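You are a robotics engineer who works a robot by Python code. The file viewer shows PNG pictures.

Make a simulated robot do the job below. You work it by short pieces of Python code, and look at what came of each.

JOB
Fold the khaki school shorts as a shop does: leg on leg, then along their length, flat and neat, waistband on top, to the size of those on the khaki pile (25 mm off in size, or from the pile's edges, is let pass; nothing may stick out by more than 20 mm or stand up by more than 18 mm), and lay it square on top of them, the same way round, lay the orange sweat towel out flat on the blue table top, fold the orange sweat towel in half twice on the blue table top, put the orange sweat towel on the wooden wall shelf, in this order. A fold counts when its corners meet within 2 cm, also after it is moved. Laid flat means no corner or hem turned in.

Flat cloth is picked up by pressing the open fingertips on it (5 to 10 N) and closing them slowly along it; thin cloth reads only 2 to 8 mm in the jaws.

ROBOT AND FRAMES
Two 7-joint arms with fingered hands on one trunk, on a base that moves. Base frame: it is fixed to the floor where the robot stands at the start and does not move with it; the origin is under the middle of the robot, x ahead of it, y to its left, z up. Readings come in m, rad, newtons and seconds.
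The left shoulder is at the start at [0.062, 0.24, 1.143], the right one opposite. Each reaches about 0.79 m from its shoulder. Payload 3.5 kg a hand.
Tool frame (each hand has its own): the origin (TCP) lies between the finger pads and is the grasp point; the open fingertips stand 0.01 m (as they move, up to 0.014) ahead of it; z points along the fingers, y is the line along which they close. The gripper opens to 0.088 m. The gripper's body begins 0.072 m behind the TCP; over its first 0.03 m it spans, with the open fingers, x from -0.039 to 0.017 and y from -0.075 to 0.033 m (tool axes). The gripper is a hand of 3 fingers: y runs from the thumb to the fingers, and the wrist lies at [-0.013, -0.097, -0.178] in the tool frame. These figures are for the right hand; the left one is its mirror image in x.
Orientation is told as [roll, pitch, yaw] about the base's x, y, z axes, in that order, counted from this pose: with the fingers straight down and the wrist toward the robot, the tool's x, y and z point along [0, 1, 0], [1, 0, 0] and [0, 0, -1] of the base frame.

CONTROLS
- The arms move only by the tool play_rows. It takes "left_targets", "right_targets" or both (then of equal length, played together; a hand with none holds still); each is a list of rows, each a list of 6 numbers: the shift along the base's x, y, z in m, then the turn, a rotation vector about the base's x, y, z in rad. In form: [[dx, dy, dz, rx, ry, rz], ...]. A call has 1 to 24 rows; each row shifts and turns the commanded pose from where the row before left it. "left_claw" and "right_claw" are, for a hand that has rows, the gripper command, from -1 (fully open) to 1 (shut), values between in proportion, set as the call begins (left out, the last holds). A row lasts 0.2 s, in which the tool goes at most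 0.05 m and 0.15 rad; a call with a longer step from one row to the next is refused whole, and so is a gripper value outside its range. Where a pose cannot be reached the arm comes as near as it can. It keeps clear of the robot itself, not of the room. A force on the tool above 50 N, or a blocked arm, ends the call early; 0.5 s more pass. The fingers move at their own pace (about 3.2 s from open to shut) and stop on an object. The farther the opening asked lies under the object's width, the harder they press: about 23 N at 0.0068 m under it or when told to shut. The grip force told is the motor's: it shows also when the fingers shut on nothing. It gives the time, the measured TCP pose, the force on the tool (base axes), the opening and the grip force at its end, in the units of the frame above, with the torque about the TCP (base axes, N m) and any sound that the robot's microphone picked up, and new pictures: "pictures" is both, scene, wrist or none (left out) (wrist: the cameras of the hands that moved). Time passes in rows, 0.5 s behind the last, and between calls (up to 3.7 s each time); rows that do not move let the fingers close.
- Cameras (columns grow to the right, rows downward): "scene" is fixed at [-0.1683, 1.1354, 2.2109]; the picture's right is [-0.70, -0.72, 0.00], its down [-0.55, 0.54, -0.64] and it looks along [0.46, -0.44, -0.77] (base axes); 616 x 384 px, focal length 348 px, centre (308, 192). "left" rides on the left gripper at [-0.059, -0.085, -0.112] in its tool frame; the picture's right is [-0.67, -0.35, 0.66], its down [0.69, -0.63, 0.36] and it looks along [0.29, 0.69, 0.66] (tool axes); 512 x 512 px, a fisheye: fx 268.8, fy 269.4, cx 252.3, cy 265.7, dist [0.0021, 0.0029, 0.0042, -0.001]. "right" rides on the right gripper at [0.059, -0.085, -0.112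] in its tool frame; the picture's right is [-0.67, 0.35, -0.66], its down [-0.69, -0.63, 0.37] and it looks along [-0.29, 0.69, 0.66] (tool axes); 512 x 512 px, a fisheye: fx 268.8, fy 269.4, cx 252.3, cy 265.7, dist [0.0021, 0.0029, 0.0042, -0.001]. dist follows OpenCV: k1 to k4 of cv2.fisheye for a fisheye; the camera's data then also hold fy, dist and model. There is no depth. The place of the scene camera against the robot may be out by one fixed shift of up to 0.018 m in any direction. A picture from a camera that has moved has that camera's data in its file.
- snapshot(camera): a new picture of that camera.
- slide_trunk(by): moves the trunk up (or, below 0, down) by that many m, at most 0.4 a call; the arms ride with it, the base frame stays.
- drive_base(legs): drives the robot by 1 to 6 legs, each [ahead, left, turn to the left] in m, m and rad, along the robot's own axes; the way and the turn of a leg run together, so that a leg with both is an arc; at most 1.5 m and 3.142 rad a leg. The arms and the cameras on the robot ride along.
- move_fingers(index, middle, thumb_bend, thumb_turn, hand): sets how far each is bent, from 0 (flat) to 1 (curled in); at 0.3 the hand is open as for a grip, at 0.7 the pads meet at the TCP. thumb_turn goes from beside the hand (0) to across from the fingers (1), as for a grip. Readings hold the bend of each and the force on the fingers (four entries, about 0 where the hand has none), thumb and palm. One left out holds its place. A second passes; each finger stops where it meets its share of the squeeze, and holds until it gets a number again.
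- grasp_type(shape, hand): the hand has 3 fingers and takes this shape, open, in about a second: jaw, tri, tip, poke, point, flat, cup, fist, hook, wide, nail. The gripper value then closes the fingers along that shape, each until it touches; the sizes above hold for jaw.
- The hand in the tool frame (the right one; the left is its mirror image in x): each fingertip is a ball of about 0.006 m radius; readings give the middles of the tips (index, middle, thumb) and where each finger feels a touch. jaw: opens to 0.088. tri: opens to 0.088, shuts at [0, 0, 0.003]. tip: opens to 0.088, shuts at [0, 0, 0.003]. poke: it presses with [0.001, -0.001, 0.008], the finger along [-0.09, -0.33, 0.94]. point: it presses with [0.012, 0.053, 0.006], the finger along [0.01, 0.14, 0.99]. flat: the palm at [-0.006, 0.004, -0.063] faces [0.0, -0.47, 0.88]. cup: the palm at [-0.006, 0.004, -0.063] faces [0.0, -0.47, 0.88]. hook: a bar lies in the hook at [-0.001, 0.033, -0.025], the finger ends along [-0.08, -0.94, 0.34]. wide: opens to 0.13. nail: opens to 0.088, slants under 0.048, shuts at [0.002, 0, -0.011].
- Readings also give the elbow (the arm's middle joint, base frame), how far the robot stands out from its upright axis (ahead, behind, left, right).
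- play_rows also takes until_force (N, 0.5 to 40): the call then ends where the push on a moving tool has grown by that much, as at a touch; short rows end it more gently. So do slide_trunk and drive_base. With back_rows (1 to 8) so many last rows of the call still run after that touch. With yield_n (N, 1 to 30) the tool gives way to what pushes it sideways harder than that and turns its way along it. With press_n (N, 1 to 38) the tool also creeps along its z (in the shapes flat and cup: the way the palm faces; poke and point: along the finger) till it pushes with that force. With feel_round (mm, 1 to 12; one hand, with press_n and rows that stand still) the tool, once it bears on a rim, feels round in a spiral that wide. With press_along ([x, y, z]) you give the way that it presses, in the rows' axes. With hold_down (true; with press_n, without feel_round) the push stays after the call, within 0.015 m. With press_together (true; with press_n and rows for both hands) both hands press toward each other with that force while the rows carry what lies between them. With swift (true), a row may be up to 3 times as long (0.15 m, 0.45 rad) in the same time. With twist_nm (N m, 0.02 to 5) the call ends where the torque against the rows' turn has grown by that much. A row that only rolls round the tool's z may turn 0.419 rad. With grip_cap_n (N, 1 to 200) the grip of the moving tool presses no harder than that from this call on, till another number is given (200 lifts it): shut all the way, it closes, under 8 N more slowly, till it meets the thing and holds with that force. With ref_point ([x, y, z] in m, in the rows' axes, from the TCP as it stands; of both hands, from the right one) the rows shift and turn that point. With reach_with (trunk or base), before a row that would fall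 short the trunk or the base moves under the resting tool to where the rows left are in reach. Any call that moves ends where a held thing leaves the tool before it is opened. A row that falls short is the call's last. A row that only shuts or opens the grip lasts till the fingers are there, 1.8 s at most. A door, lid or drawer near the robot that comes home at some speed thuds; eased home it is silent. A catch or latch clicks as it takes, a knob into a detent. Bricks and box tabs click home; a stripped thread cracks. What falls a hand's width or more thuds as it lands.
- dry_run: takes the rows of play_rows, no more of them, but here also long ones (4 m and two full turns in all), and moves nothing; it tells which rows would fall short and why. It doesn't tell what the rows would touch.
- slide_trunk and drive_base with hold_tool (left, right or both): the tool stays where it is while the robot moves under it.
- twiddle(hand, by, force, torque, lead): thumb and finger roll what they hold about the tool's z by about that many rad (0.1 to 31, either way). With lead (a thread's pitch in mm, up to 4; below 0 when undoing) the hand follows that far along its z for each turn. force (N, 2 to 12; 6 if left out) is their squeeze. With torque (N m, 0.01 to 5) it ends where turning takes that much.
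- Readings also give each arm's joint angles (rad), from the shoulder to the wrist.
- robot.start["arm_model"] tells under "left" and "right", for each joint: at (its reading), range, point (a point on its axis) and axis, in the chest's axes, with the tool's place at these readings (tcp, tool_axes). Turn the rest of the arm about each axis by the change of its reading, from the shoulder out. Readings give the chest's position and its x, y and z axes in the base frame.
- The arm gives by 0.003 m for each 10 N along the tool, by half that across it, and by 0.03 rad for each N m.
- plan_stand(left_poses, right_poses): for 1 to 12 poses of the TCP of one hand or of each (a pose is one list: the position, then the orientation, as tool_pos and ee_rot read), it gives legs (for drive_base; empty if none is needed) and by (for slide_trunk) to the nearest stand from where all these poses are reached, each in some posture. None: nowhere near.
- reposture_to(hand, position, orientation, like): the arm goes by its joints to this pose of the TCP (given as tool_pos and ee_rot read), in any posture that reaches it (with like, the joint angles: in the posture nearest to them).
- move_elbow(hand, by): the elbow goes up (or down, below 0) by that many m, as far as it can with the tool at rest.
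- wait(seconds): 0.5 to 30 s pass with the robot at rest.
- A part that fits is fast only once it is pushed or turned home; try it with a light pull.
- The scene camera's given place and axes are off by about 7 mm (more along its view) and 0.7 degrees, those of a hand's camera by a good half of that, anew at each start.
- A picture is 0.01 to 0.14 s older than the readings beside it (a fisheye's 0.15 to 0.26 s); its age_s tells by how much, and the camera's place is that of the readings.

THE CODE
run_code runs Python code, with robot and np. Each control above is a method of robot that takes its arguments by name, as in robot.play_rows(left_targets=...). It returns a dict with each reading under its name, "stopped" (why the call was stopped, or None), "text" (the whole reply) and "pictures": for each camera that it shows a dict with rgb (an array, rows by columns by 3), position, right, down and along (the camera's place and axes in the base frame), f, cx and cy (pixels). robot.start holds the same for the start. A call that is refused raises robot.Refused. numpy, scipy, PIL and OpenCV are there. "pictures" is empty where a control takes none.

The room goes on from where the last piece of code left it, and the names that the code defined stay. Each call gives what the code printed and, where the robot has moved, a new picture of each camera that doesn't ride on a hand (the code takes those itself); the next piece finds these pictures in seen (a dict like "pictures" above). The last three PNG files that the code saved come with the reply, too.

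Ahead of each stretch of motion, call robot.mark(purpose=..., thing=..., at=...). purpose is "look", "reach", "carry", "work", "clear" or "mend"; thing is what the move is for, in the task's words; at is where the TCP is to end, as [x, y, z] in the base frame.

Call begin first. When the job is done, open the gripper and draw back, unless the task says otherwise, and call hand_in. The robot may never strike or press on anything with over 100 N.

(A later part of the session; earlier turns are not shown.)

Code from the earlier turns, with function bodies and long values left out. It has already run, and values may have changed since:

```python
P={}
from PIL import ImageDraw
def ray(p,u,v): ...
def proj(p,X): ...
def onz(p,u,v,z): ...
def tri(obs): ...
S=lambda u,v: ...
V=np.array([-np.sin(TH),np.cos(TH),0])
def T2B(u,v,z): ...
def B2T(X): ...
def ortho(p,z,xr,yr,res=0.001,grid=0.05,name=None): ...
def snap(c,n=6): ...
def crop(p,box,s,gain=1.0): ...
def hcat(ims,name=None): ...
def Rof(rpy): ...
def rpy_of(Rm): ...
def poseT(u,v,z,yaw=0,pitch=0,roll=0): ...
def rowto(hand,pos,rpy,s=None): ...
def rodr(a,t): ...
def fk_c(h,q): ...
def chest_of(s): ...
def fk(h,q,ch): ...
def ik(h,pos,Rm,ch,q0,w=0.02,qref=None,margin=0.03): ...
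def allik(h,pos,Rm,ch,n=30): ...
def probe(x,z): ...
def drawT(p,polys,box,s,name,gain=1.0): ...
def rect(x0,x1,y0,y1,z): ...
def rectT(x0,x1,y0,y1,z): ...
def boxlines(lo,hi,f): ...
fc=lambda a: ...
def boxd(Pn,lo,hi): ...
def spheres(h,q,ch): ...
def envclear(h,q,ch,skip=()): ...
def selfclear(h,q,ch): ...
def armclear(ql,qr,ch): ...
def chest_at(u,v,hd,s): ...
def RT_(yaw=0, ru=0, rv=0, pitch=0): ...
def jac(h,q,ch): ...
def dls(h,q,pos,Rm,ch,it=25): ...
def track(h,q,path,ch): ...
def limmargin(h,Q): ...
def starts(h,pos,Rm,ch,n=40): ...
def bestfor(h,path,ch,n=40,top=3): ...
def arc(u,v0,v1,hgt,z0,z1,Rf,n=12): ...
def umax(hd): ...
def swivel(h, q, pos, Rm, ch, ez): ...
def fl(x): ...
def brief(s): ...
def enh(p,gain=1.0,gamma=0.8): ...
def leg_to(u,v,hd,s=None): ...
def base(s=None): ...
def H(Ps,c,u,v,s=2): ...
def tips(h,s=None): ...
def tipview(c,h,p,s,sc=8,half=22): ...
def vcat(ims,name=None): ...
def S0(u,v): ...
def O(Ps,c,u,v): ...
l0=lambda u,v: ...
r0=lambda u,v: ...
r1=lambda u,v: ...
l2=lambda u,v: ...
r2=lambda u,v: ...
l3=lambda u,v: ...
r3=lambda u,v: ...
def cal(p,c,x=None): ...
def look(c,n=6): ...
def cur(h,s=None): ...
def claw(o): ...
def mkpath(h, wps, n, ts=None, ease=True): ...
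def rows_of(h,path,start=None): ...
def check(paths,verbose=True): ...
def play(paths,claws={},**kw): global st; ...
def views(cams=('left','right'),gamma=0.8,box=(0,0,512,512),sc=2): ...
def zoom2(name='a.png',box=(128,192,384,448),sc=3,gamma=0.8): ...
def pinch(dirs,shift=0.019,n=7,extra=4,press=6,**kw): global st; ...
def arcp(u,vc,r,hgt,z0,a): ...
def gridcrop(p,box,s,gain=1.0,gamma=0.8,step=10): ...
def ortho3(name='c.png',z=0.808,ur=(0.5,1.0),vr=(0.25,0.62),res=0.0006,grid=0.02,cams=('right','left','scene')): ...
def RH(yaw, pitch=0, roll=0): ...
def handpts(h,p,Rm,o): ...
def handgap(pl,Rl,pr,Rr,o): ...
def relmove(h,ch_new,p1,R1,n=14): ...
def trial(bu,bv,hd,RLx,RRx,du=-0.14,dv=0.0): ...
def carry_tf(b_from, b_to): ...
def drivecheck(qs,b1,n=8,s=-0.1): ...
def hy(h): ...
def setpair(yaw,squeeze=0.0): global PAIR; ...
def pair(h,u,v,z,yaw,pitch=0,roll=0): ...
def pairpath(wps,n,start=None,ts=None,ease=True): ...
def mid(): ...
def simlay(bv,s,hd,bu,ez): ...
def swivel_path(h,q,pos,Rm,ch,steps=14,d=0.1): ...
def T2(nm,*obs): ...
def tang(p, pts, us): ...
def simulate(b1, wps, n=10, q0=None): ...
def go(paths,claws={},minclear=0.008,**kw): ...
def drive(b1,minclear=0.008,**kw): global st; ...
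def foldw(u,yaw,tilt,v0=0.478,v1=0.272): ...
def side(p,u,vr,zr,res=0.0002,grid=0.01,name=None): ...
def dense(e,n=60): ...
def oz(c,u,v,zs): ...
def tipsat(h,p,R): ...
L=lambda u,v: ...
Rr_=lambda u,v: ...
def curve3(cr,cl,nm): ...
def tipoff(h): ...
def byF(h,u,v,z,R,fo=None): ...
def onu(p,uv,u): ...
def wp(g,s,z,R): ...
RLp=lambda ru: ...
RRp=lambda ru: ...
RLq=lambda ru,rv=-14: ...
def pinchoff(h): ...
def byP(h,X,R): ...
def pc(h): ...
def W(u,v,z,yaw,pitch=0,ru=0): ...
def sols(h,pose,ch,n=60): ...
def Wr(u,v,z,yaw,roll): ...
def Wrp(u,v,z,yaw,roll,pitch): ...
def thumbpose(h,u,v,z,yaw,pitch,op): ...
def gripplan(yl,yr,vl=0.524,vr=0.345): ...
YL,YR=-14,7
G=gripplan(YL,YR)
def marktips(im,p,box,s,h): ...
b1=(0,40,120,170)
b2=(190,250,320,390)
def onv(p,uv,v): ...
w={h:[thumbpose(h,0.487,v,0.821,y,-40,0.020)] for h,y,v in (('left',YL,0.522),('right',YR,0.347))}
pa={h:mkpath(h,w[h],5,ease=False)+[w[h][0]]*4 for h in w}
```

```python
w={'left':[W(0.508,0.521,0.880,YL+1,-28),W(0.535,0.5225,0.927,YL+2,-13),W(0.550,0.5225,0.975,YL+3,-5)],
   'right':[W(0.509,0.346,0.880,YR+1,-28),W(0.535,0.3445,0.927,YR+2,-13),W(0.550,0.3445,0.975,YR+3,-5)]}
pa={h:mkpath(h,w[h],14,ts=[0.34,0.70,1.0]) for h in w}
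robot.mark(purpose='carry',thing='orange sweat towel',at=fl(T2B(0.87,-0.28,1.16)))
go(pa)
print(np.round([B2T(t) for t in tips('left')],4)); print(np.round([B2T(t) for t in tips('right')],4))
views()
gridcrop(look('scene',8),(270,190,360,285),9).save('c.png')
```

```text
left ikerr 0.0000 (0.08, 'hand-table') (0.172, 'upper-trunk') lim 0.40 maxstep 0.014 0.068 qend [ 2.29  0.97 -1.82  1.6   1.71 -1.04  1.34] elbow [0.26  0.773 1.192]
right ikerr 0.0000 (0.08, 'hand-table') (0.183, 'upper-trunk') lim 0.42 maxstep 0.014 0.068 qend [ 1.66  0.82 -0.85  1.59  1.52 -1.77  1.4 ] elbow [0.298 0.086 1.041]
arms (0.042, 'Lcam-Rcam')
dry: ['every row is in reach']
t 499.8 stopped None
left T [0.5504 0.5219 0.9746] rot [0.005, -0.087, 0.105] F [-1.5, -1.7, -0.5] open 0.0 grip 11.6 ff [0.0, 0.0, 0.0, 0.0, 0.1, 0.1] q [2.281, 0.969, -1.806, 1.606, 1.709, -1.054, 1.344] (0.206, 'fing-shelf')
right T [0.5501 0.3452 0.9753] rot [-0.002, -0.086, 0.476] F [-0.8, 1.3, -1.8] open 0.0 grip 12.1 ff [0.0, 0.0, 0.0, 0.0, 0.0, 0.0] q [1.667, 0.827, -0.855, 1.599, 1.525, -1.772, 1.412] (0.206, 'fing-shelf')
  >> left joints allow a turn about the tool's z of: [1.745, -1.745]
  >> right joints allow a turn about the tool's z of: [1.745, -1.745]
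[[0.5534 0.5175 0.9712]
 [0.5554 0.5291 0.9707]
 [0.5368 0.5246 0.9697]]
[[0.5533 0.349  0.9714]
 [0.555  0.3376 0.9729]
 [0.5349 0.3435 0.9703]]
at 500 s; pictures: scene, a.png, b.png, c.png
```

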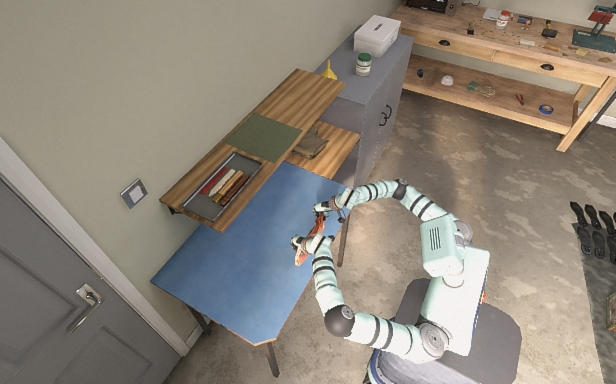

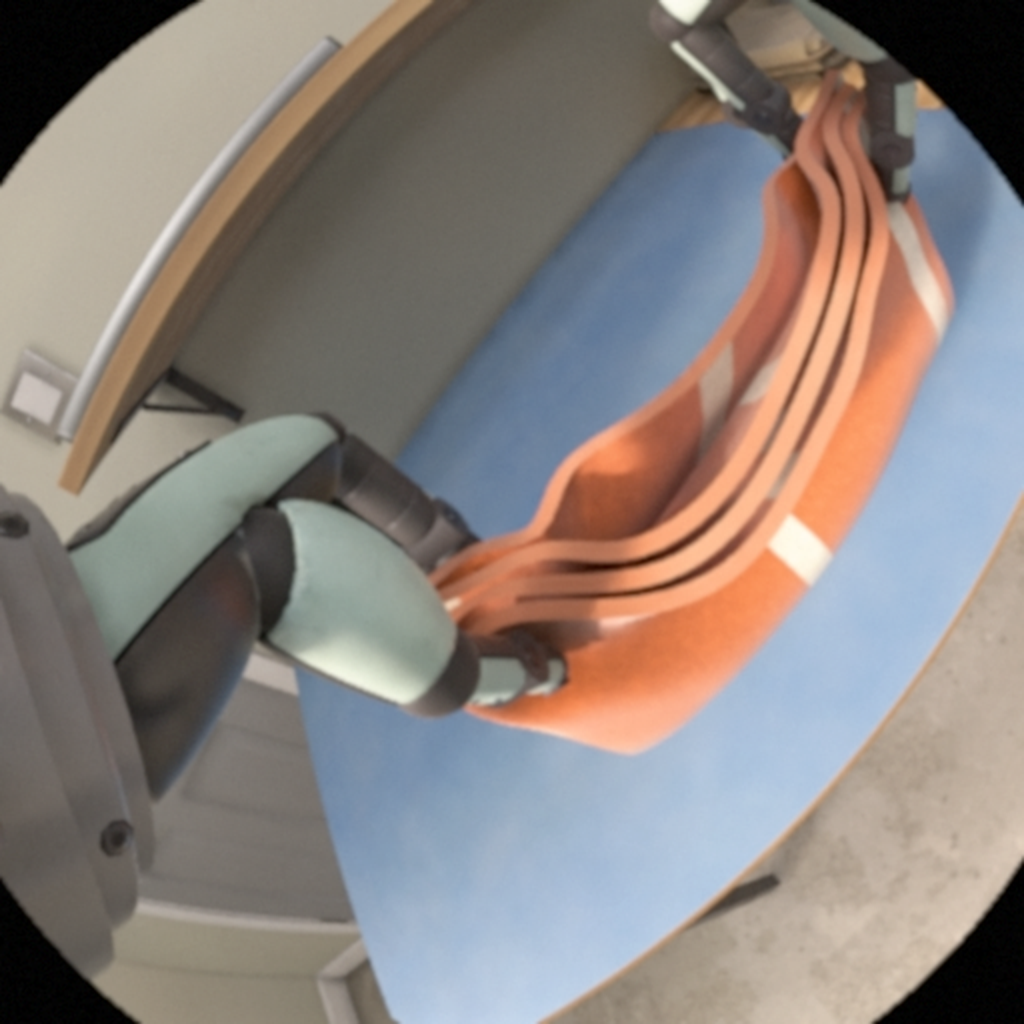

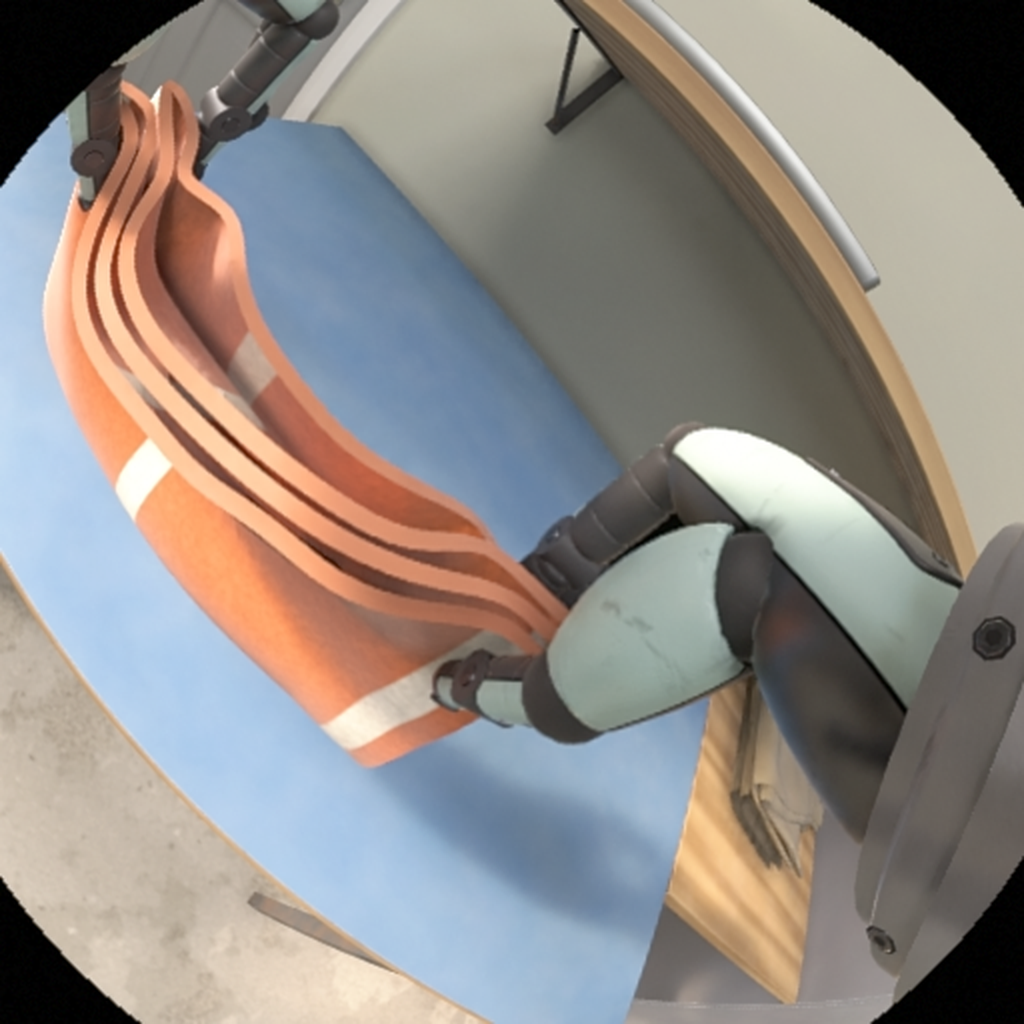

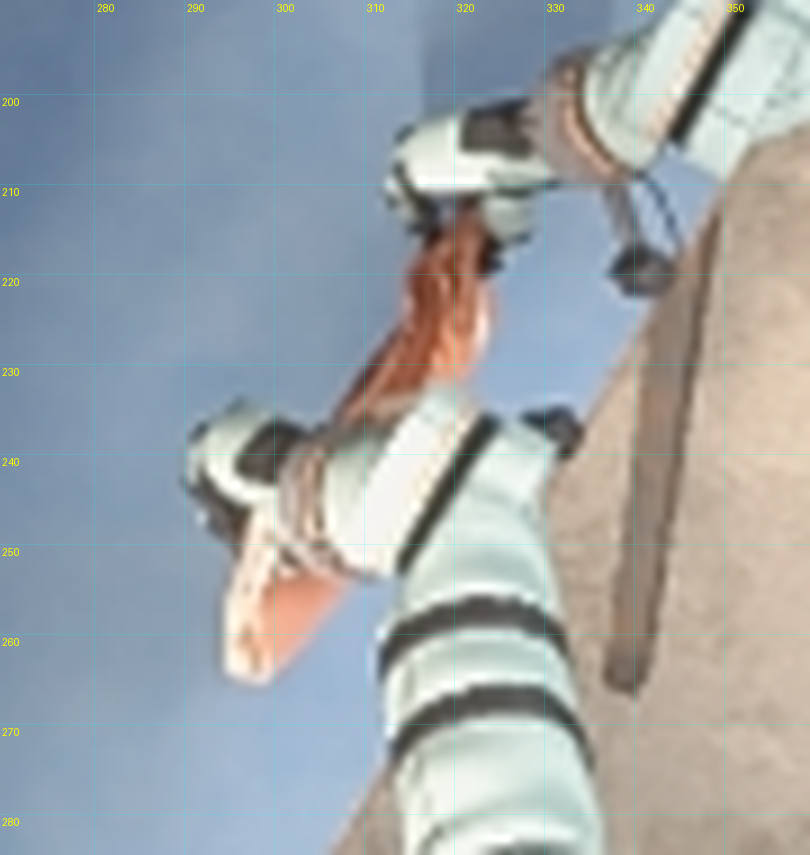

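```python
st=robot.slide_trunk(by=0.32); brief(st); print(base(), chest_of(st)[0])
def layplan(vm,ut=0.955,ue=0.868,zs=1.133,d=0.091):
    w={}
    for h,s,y in (('left',1,-11),('right',-1,10)):
        v=vm+s*d
        w[h]=[W(ut,v,zs+0.135,y,-12),W(ut-0.005,v,zs+0.100,y,-18),W(ue+0.045,v,zs+0.072,y,-32),W(ue+0.012,v,zs+0.042,y,-44),W(ue,v,zs+0.027,y,-50)]
    return w
for b in ((0.25,-0.19,0),(0.22,-0.19,0)):
    print(b); Q=simulate(b,layplan(-0.19),n=4)
```

```text
t 504.7 stopped None
left T [0.5518 0.5224 1.2934] rot [0.002, -0.089, 0.105] F [-0.4, -1.6, 1.3] open 0.0 grip 11.5 ff [0.0, 0.1, 0.0, 0.0, 0.1, 0.0] q [1.613, 0.649, -1.26, 1.096, 1.583, -1.25, 1.021] (0.28, 'fing-shelf')
right T [0.5508 0.3451 1.2932] rot [0.002, -0.086, 0.478] F [-0.1, 1.0, 0.0] open 0.0 grip 11.7 ff [0.1, 0.0, 0.0, 0.0, 0.1, 0.1] q [1.407, 0.52, -0.785, 1.094, 1.33, -1.55, 1.025] (0.279, 'fing-shelf')
(np.float64(-0.105), np.float64(0.431), np.float64(0.08)) [-0.254   0.3749  1.3705]
(0.25, -0.19, 0)
left start [ 0.905 -0.101  1.296] ikerr 0.0004 (0.012, 'fing-shelf') (0.158, 'upper-trunk') lim 0.82 qend [ 0.93  0.7  -1.17  1.62 -0.21 -1.02  1.98] elbow [0.517 0.185 1.251]
right start [ 0.904 -0.278  1.296] ikerr 0.0000 (0.012, 'fing-shelf') (0.156, 'upper-trunk') lim 0.82 qend [ 0.69  0.54 -0.8   1.62 -0.26 -0.87  1.56] elbow [ 0.481 -0.539  1.183]
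arms (0.045, 'Lcam-Rcam')
(0.22, -0.19, 0)
left start [ 0.875 -0.101  1.296] ikerr 0.0004 (0.012, 'fing-shelf') (0.138, 'upper-trunk') lim 0.39 qend [ 0.96  0.65 -1.15  1.48 -0.25 -0.91  1.96] elbow [0.496 0.169 1.253]
right start [ 0.874 -0.278  1.296] ikerr 0.0004 (0.012, 'fing-shelf') (0.138, 'upper-trunk') lim 0.40 qend [ 0.75  0.49 -0.78  1.47 -0.29 -0.78  1.54] elbow [ 0.464 -0.523  1.189]
arms (0.045, 'Lcam-Rcam')
at 505 s; pictures: scene
```

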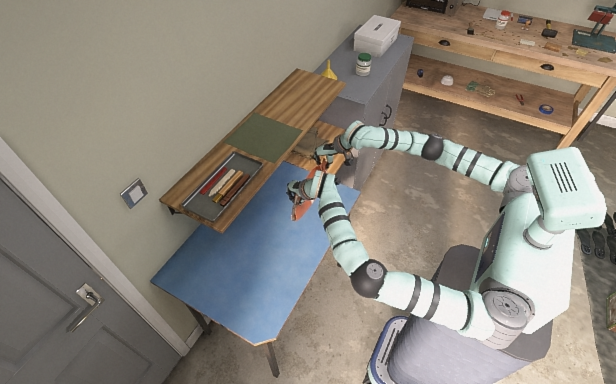

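```python
P['left']=look('left',4); P['right']=look('right',4); Ph0=dict(P)
drive((0.245,-0.19,0))
views()
ortho3('c.png',z=1.133,ur=(0.72,1.12),vr=(-0.46,0.10),res=0.001,grid=0.05)
```

```text
drive clear (0.153, 'fing-wall')
t 509.4 stopped None
left T [ 0.9035 -0.0925  1.2943] rot [0.004, -0.089, 0.107] F [-0.3, -0.2, 0.2] open 0.0 grip 12.0 ff [0.1, 0.0, 0.0, 0.0, 0.0, 0.0] q [1.614, 0.649, -1.26, 1.096, 1.585, -1.253, 1.021] (0.152, 'fing-wall')
right T [ 0.9028 -0.2698  1.2944] rot [0.002, -0.087, 0.478] F [-1.9, 1.5, 0.0] open 0.0 grip 11.9 ff [0.0, 0.0, 0.1, 0.0, 0.1, 0.1] q [1.41, 0.522, -0.785, 1.094, 1.332, -1.553, 1.025] (0.152, 'fing-wall')
(np.float64(0.2438), np.float64(-0.1795), np.float64(0.08))
at 510 s; pictures: scene, a.png, b.png, c.png
```

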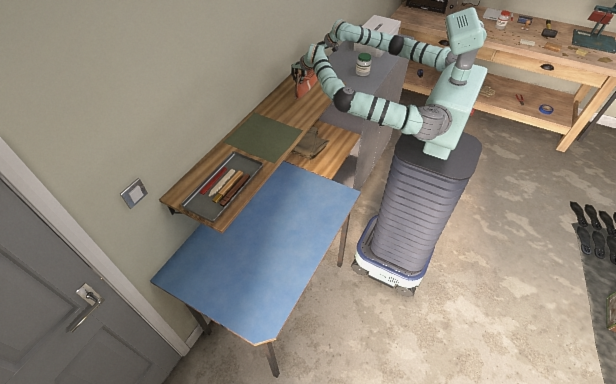

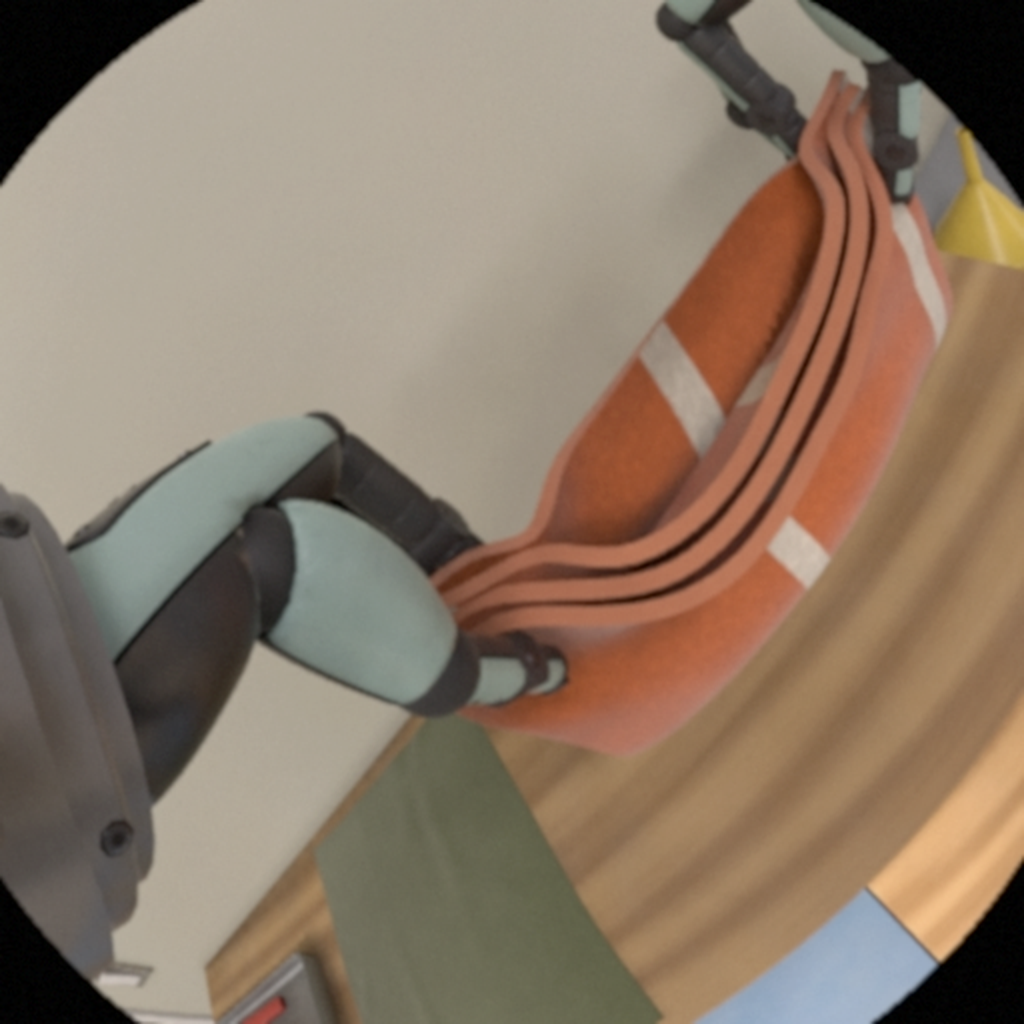

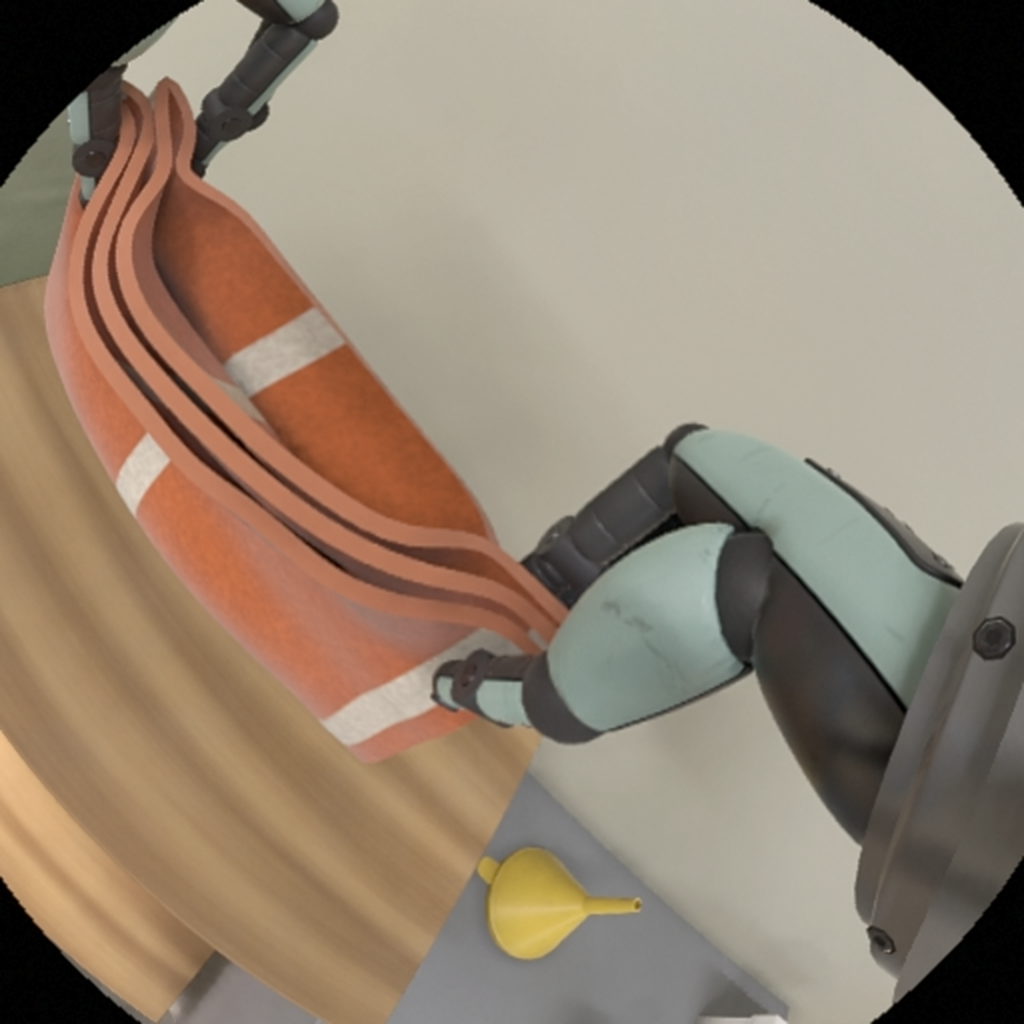

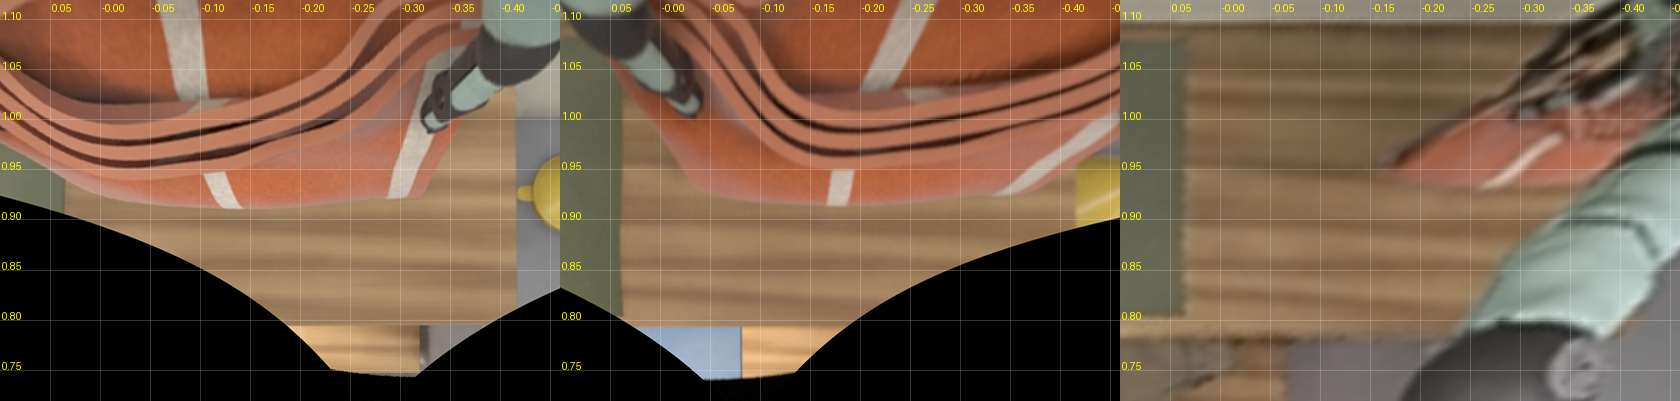

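```python
a=T2('L1 mid edge a',H(P,'right',149,434),H(P,'left',767,546)); b=T2('L1 mid edge b',H(P,'right',171,463),H(P,'left',790,517))
T2('L4 mid a',H(P,'right',314,307),H(P,'left',639,353)); T2('L4 mid b',H(P,'right',346,343),H(P,'left',664,321))
T2('fold mid a',H(P,'right',117,487),H(P,'left',808,588)); T2('fold mid b',H(P,'right',137,519),H(P,'left',829,560))
T2('fold right stripe',H(P,'right',335,735),H(P,'left',940,338))
T2('fold left',H(P,'right',46,315),H(P,'left',630,754))
print(np.round([B2T(t) for t in tips('left')],4)); print(np.round([B2T(t) for t in tips('right')],4))
# shelf height from the mat's near right corner and the shelf's edges
for c,uv in (('left',(663,1016)),('left',(485,728)),('right',(45,277)),('right',(2,287)),('right',(390,1020)),('right',(540,740))):
    print(c,uv,[np.round(B2T(onz(P[c],(uv[0]+.5)/2-.5,(uv[1]+.5)/2-.5,z)),3).tolist() for z in (1.12,1.133,1.145)])
```

```text
L1 mid edge a [ 0.888 -0.155  1.241] [0.0003 0.0003]
L1 mid edge b [ 0.889 -0.168  1.239] [0.001 0.001]
L4 mid a [ 0.913 -0.171  1.31 ] [0.0005 0.0005]
L4 mid b [ 0.916 -0.184  1.308] [0. 0.]
fold mid a [ 0.88  -0.155  1.212] [0.0002 0.0002]
fold mid b [ 0.881 -0.169  1.209] [0.0002 0.0002]
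fold right stripe [ 0.887 -0.277  1.212] [0.0001 0.0001]
fold left [ 0.893 -0.063  1.208] [0.0012 0.0012]
[[ 0.9065 -0.0969  1.2909]
 [ 0.9085 -0.0853  1.2904]
 [ 0.8899 -0.0899  1.2894]]
[[ 0.9061 -0.266   1.2905]
 [ 0.9077 -0.2774  1.292 ]
 [ 0.8877 -0.2716  1.2894]]
left (663, 1016) [[0.805, 0.046, 1.12], [0.805, 0.037, 1.133], [0.804, 0.03, 1.145]]
left (485, 728) [[1.041, 0.045, 1.12], [1.03, 0.037, 1.133], [1.019, 0.029, 1.145]]
right (45, 277) [[0.945, 0.047, 1.12], [0.938, 0.034, 1.133], [0.932, 0.022, 1.145]]
right (2, 287) [[0.913, 0.049, 1.12], [0.908, 0.036, 1.133], [0.903, 0.024, 1.145]]
right (390, 1020) [[0.816, -0.428, 1.12], [0.815, -0.419, 1.133], [0.815, -0.41, 1.145]]
right (540, 740) [[1.041, -0.424, 1.12], [1.03, -0.414, 1.133], [1.02, -0.406, 1.145]]
at 510 s; pictures: none, as the robot has not moved
```

```python
ZS=1.133; VM=-0.181
w={}
for h,s,y in (('left',1,-11),('right',-1,10)):
    w[h]=[W(0.935,VM+s*0.0905,1.266,y,-17),W(0.946,VM+s*0.092,1.228,y,-28),W(0.918,VM+s*0.092,1.196,y,-39),W(0.888,VM+s*0.092,1.175,y,-46),W(0.875,VM+s*0.092,1.167,y,-49)]
pa={h:mkpath(h,w[h],20,ts=[0.24,0.46,0.68,0.88,1.0]) for h in w}
robot.mark(purpose='carry',thing='orange sweat towel',at=fl(w['right'][-1][0]))
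go(pa)
print(np.round([B2T(t) for t in tips('left')],4)); print(np.round([B2T(t) for t in tips('right')],4))
views()
gridcrop(look('scene',8),(265,50,355,140),9).save('c.png')
```

```text
left ikerr 0.0004 (0.02, 'fing-shelf') (0.167, 'upper-trunk') lim 0.92 maxstep 0.014 0.057 qend [ 0.92  0.68 -1.1   1.6  -0.18 -0.96  1.88] elbow [0.512 0.189 1.248]
right ikerr 0.0004 (0.02, 'fing-shelf') (0.156, 'upper-trunk') lim 0.91 maxstep 0.014 0.057 qend [ 0.72  0.52 -0.78  1.59 -0.2  -0.87  1.5 ] elbow [ 0.486 -0.528  1.187]
arms (0.043, 'Lcam-Rcam')
dry: ['every row is in reach']
t 513.9 stopped None
left T [ 0.8739 -0.0877  1.1673] rot [0.002, -0.855, 0.108] F [2.1, -0.6, 0.4] open 0.0 grip 12.2 ff [0.0, 0.1, 0.1, 0.0, 0.1, 0.0] q [0.911, 0.681, -1.084, 1.602, -0.171, -0.956, 1.854] (0.023, 'fing-shelf')
right T [ 0.8739 -0.2714  1.1677] rot [0.004, -0.852, 0.478] F [0.8, 2.2, 2.7] open 0.0003 grip 12.3 ff [0.0, 0.0, 0.1, 0.1, 0.0, 0.0] q [0.712, 0.515, -0.761, 1.595, -0.188, -0.86, 1.473] (0.023, 'fing-shelf')
  >> left joints allow a turn about the tool's z of: [5.411, -2.094]
  >> right joints allow a turn about the tool's z of: [1.222, -5.411]
[[ 0.8796 -0.0935  1.1695]
 [ 0.882  -0.0811  1.1673]
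 [ 0.8672 -0.0861  1.1551]]
[[ 0.8789 -0.2671  1.1677]
 [ 0.8807 -0.2778  1.169 ]
 [ 0.8668 -0.2725  1.1546]]
at 514 s; pictures: scene, a.png, b.png, c.png
```

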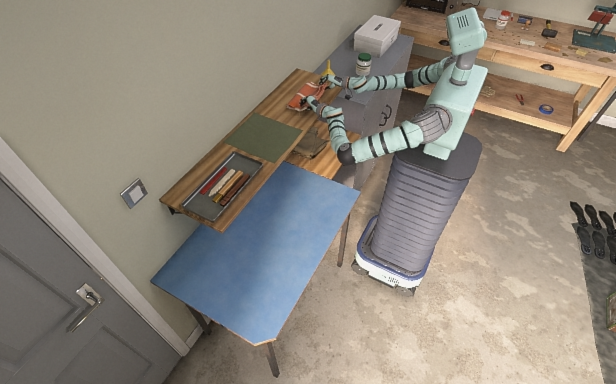

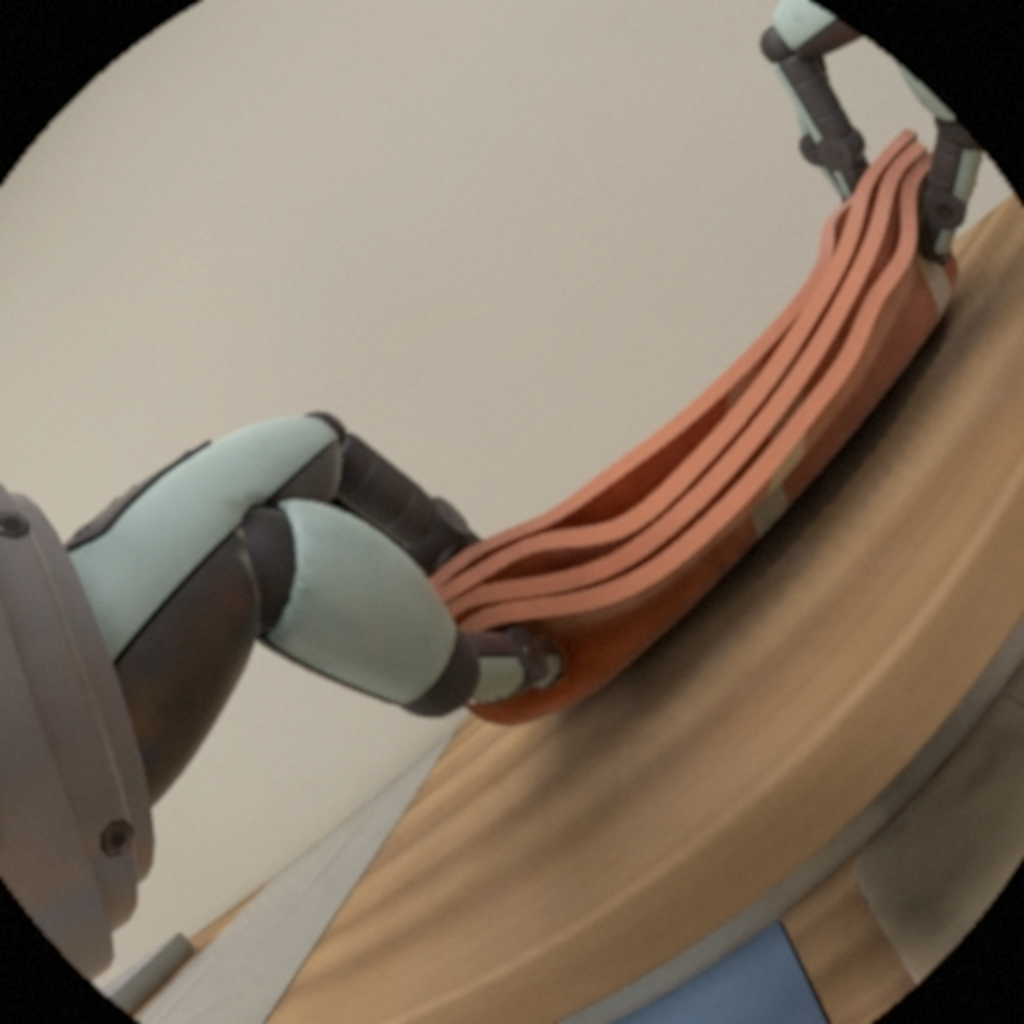

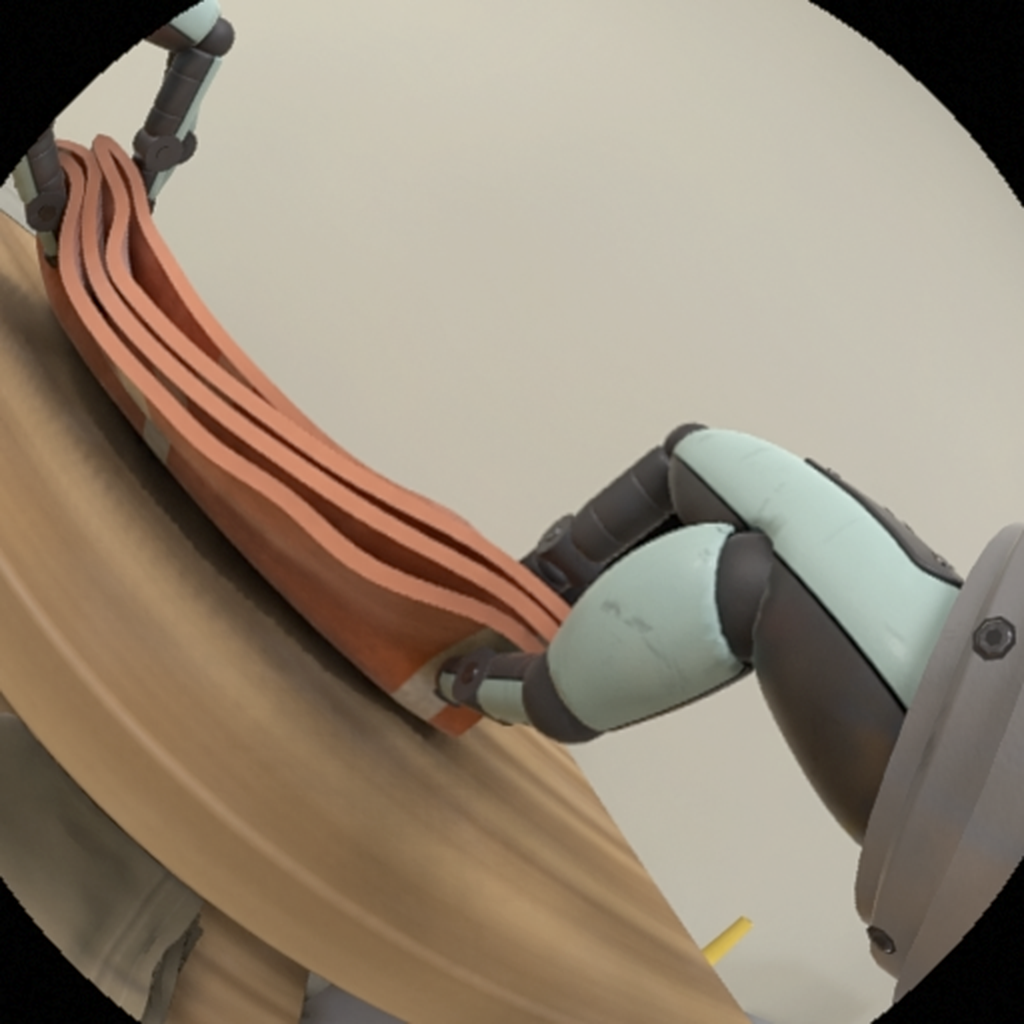

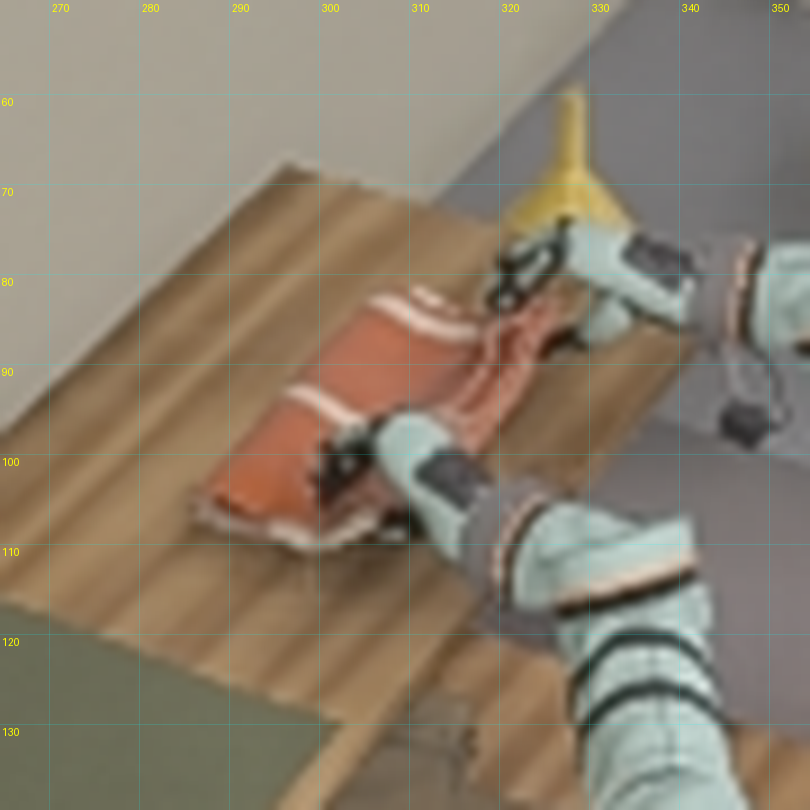

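```python
w={h:[W(0.866,VM+s*0.093,1.163,y,-61)] for h,s,y in (('left',1,-11),('right',-1,10))}
pa={h:mkpath(h,w[h],6) for h in w}
if go(pa):
    print(np.round([B2T(t) for t in tips('left')],4)); print(np.round([B2T(t) for t in tips('right')],4))
    P['left']=look('left',3); P['right']=look('right',3); Pb=dict(P)
    robot.mark(purpose='clear',thing='orange sweat towel',at=fl(T2B(0.80,-0.32,1.17)))
    w={h:[W(0.866,VM+s*0.093,1.168,y,-61)] for h,s,y in (('left',1,-11),('right',-1,10))}
    pa={h:[cur(h)]*3+mkpath(h,w[h],5,ease=False) for h in w}
    go(pa,{'left':0.034,'right':0.034})
print(np.round([B2T(t) for t in tips('left')],4)); print(np.round([B2T(t) for t in tips('right')],4))
views()
gridcrop(look('scene',8),(265,50,355,140),9).save('c.png')
```

```text
left ikerr 0.0004 (0.004, 'fing-shelf') (0.17, 'upper-trunk') lim 0.90 maxstep 0.002 0.045 qend [ 0.79  0.62 -1.05  1.54 -0.62 -0.95  2.1 ] elbow [0.489 0.182 1.21 ]
right ikerr 0.0000 (0.004, 'fing-shelf') (0.137, 'upper-trunk') lim 0.83 maxstep 0.002 0.045 qend [ 0.59  0.43 -0.7   1.54 -0.75 -0.71  1.74] elbow [ 0.454 -0.512  1.151]
arms (0.067, 'Lcam-Rcam')
dry: ['every row is in reach']
NOT MOVED
[[ 0.8796 -0.0935  1.1695]
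 [ 0.882  -0.0811  1.1673]
 [ 0.8672 -0.0861  1.1551]]
[[ 0.8789 -0.2671  1.1677]
 [ 0.8807 -0.2778  1.169 ]
 [ 0.8668 -0.2725  1.1546]]
at 514 s; pictures: scene, a.png, b.png, c.png
```

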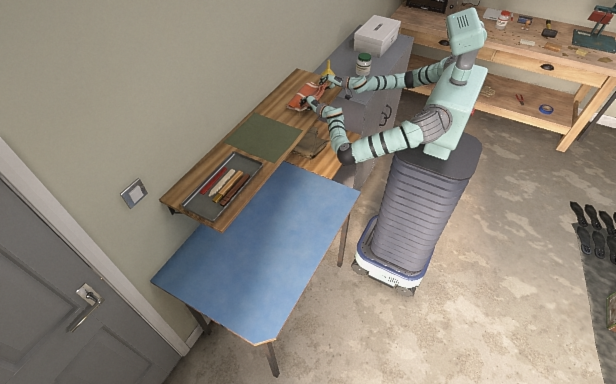

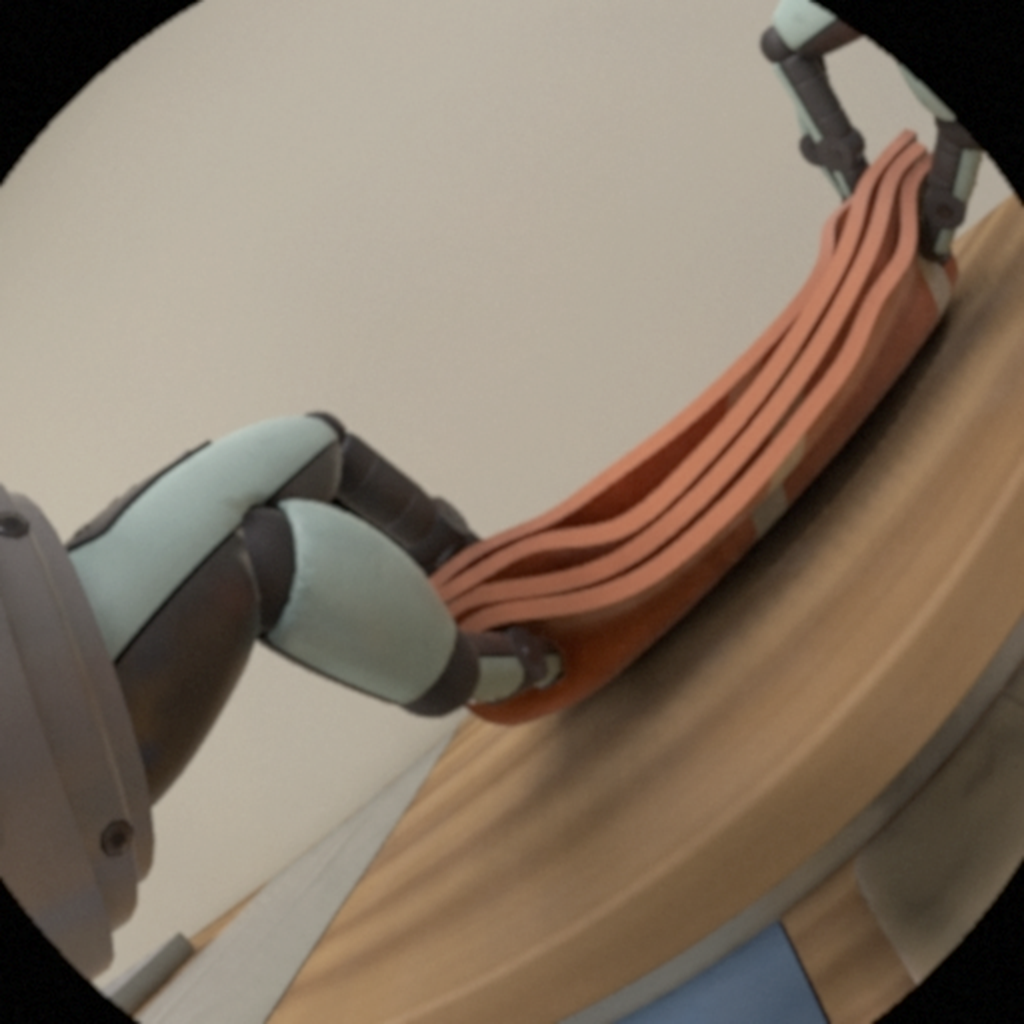

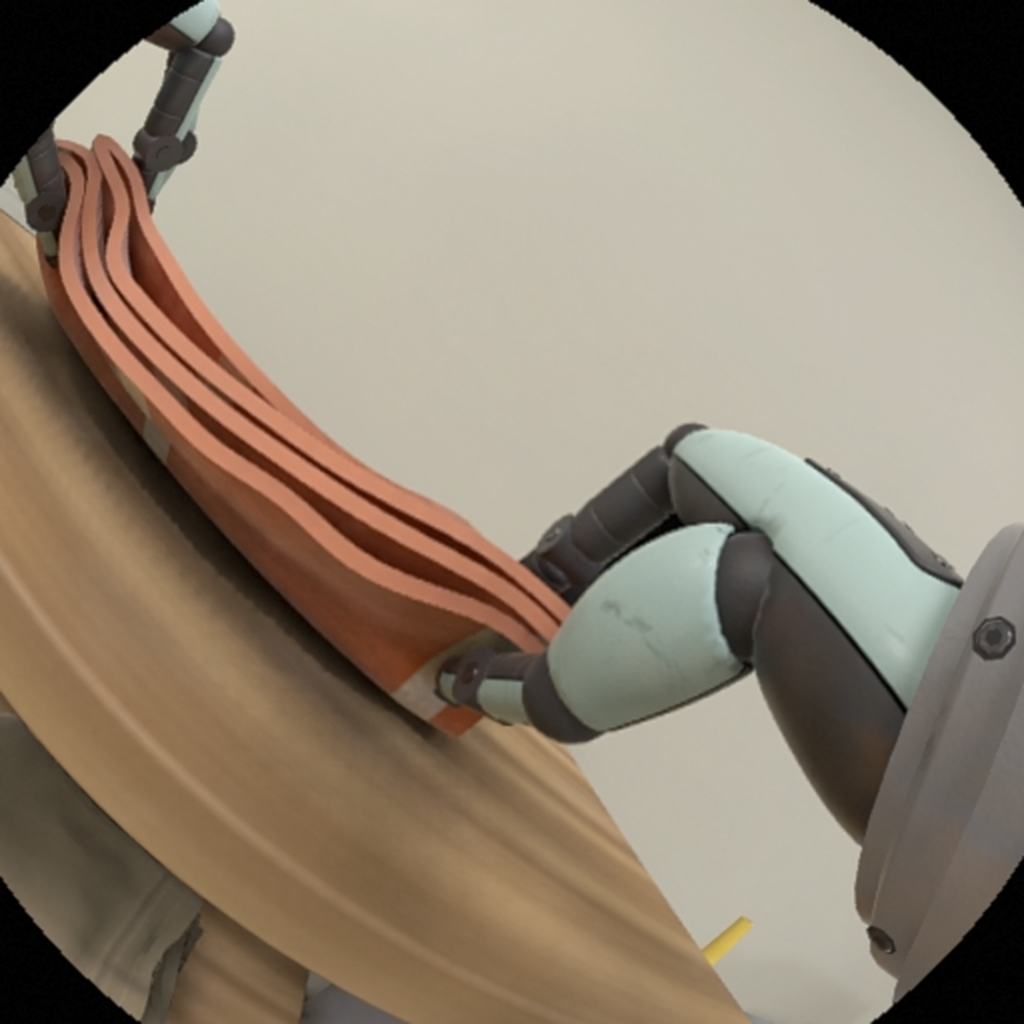

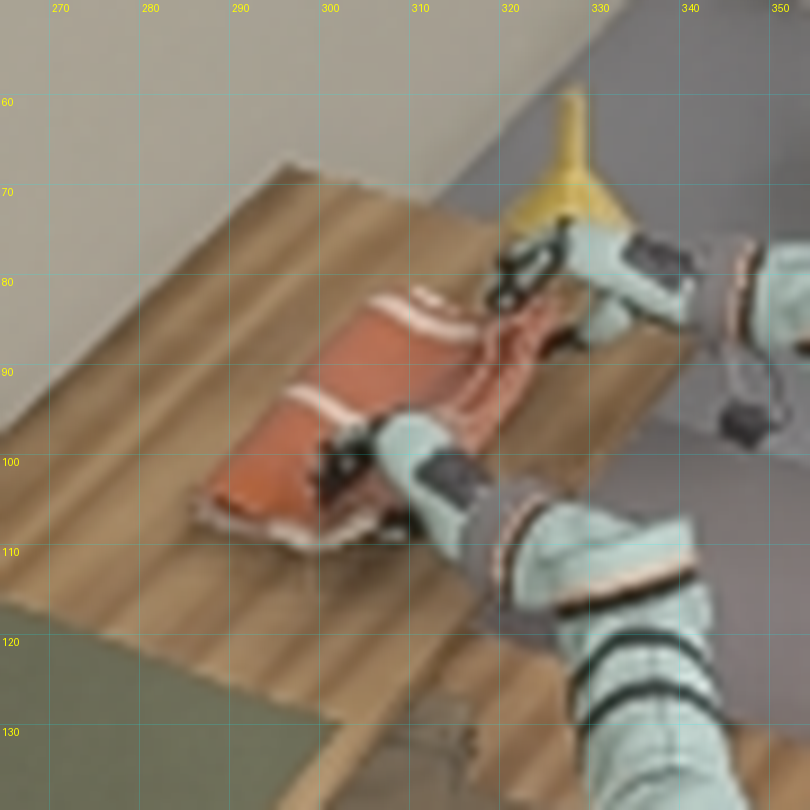

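```python
robot.mark(purpose='carry',thing='orange sweat towel',at=fl(T2B(0.866,-0.274,1.164)))
w={h:[W(0.866,VM+s*0.093,1.164,y,-59)] for h,s,y in (('left',1,-11),('right',-1,10))}
pa={h:mkpath(h,w[h],6) for h in w}
if go(pa,minclear=0.002):
    print(np.round([B2T(t) for t in tips('left')],4)); print(np.round([B2T(t) for t in tips('right')],4))
    P['left']=look('left',3); P['right']=look('right',3); Pb=dict(P)
    robot.mark(purpose='clear',thing='orange sweat towel',at=fl(T2B(0.80,-0.32,1.17)))
    w={h:[W(0.866,VM+s*0.093,1.168,y,-59)] for h,s,y in (('left',1,-11),('right',-1,10))}
    pa={h:[cur(h)]*3+mkpath(h,w[h],5,ease=False) for h in w}
    go(pa,{'left':0.034,'right':0.034},minclear=0.002)
print(np.round([B2T(t) for t in tips('left')],4)); print(np.round([B2T(t) for t in tips('right')],4))
views()
gridcrop(look('scene',8),(265,50,355,140),9).save('c.png')
```

```text
left ikerr 0.0004 (0.007, 'fing-shelf') (0.172, 'upper-trunk') lim 0.92 maxstep 0.002 0.037 qend [ 0.81  0.63 -1.05  1.56 -0.55 -0.95  2.05] elbow [0.492 0.185 1.215]
right ikerr 0.0000 (0.007, 'fing-shelf') (0.141, 'upper-trunk') lim 0.85 maxstep 0.002 0.038 qend [ 0.6   0.45 -0.71  1.56 -0.65 -0.73  1.68] elbow [ 0.458 -0.515  1.156]
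arms (0.067, 'Lcam-Rcam')
dry: ['every row is in reach']
t 515.7 stopped None
left T [ 0.8655 -0.0883  1.1638] rot [-0.007, -1.026, 0.119] F [2.5, -1.5, -0.5] open 0.0 grip 11.4 ff [0.0, 0.0, 0.1, 0.1, 0.1, 0.0] q [0.817, 0.639, -1.066, 1.58, -0.52, -0.969, 2.054] (0.009, 'fing-shelf')
right T [ 0.8659 -0.2739  1.1638] rot [-0.005, -1.028, 0.483] F [-0.3, 2.3, 0.5] open 0.0003 grip 12.2 ff [0.0, 0.0, 0.0, 0.0, 0.1, 0.0] q [0.597, 0.452, -0.707, 1.571, -0.637, -0.733, 1.663] (0.008, 'fing-shelf')
  >> left joints allow a turn about the tool's z of: [5.236, -1.745]
  >> right joints allow a turn about the tool's z of: [1.047, -5.236]
[[ 0.8708 -0.0939  1.1672]
 [ 0.8736 -0.0816  1.1649]
 [ 0.861  -0.0871  1.1506]]
[[ 0.8708 -0.2697  1.1648]
 [ 0.8724 -0.2804  1.1661]
 [ 0.8616 -0.2739  1.1508]]
left ikerr 0.0001 (0.007, 'fing-shelf') (0.173, 'upper-trunk') lim 0.94 maxstep 0.001 0.001 qend [ 0.82  0.64 -1.07  1.57 -0.52 -0.96  2.06] elbow [0.494 0.186 1.219]
right ikerr 0.0001 (0.007, 'fing-shelf') (0.14, 'upper-trunk') lim 0.85 maxstep 0.001 0.001 qend [ 0.6   0.45 -0.71  1.57 -0.63 -0.74  1.66] elbow [ 0.458 -0.516  1.156]
arms (0.067, 'Lcam-Rcam')
dry: ['every row is in reach']
t 518.4 stopped None
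left T [ 0.8662 -0.0878  1.1681] rot [0.005, -1.033, 0.108] F [1.9, 1.5, 0.0] open 0.0339 grip 0.0 ff [0.0, 0.0, 0.0, 0.0, 0.0, 0.0] q [0.819, 0.641, -1.063, 1.58, -0.525, -0.967, 2.053] (0.014, 'fing-shelf')
right T [ 0.866  -0.275   1.1682] rot [-0.007, -1.03, 0.483] F [0.0, 2.0, 1.0] open 0.0342 grip 0.0 ff [0.0, 0.1, 0.0, 0.0, 0.0, 0.0] q [0.602, 0.461, -0.714, 1.58, -0.625, -0.744, 1.667] (0.013, 'fing-shelf')
  >> left joints allow a turn about the tool's z of: [5.236, -1.745]
  >> right joints allow a turn about the tool's z of: [1.047, -5.236]
[[ 0.8806 -0.0954  1.1862]
 [ 0.8815 -0.0818  1.1864]
 [ 0.8559 -0.0866  1.1464]]
[[ 0.879  -0.2668  1.1862]
 [ 0.8818 -0.2818  1.1867]
 [ 0.8565 -0.2777  1.1454]]
at 519 s; pictures: scene, a.png, b.png, c.png
```

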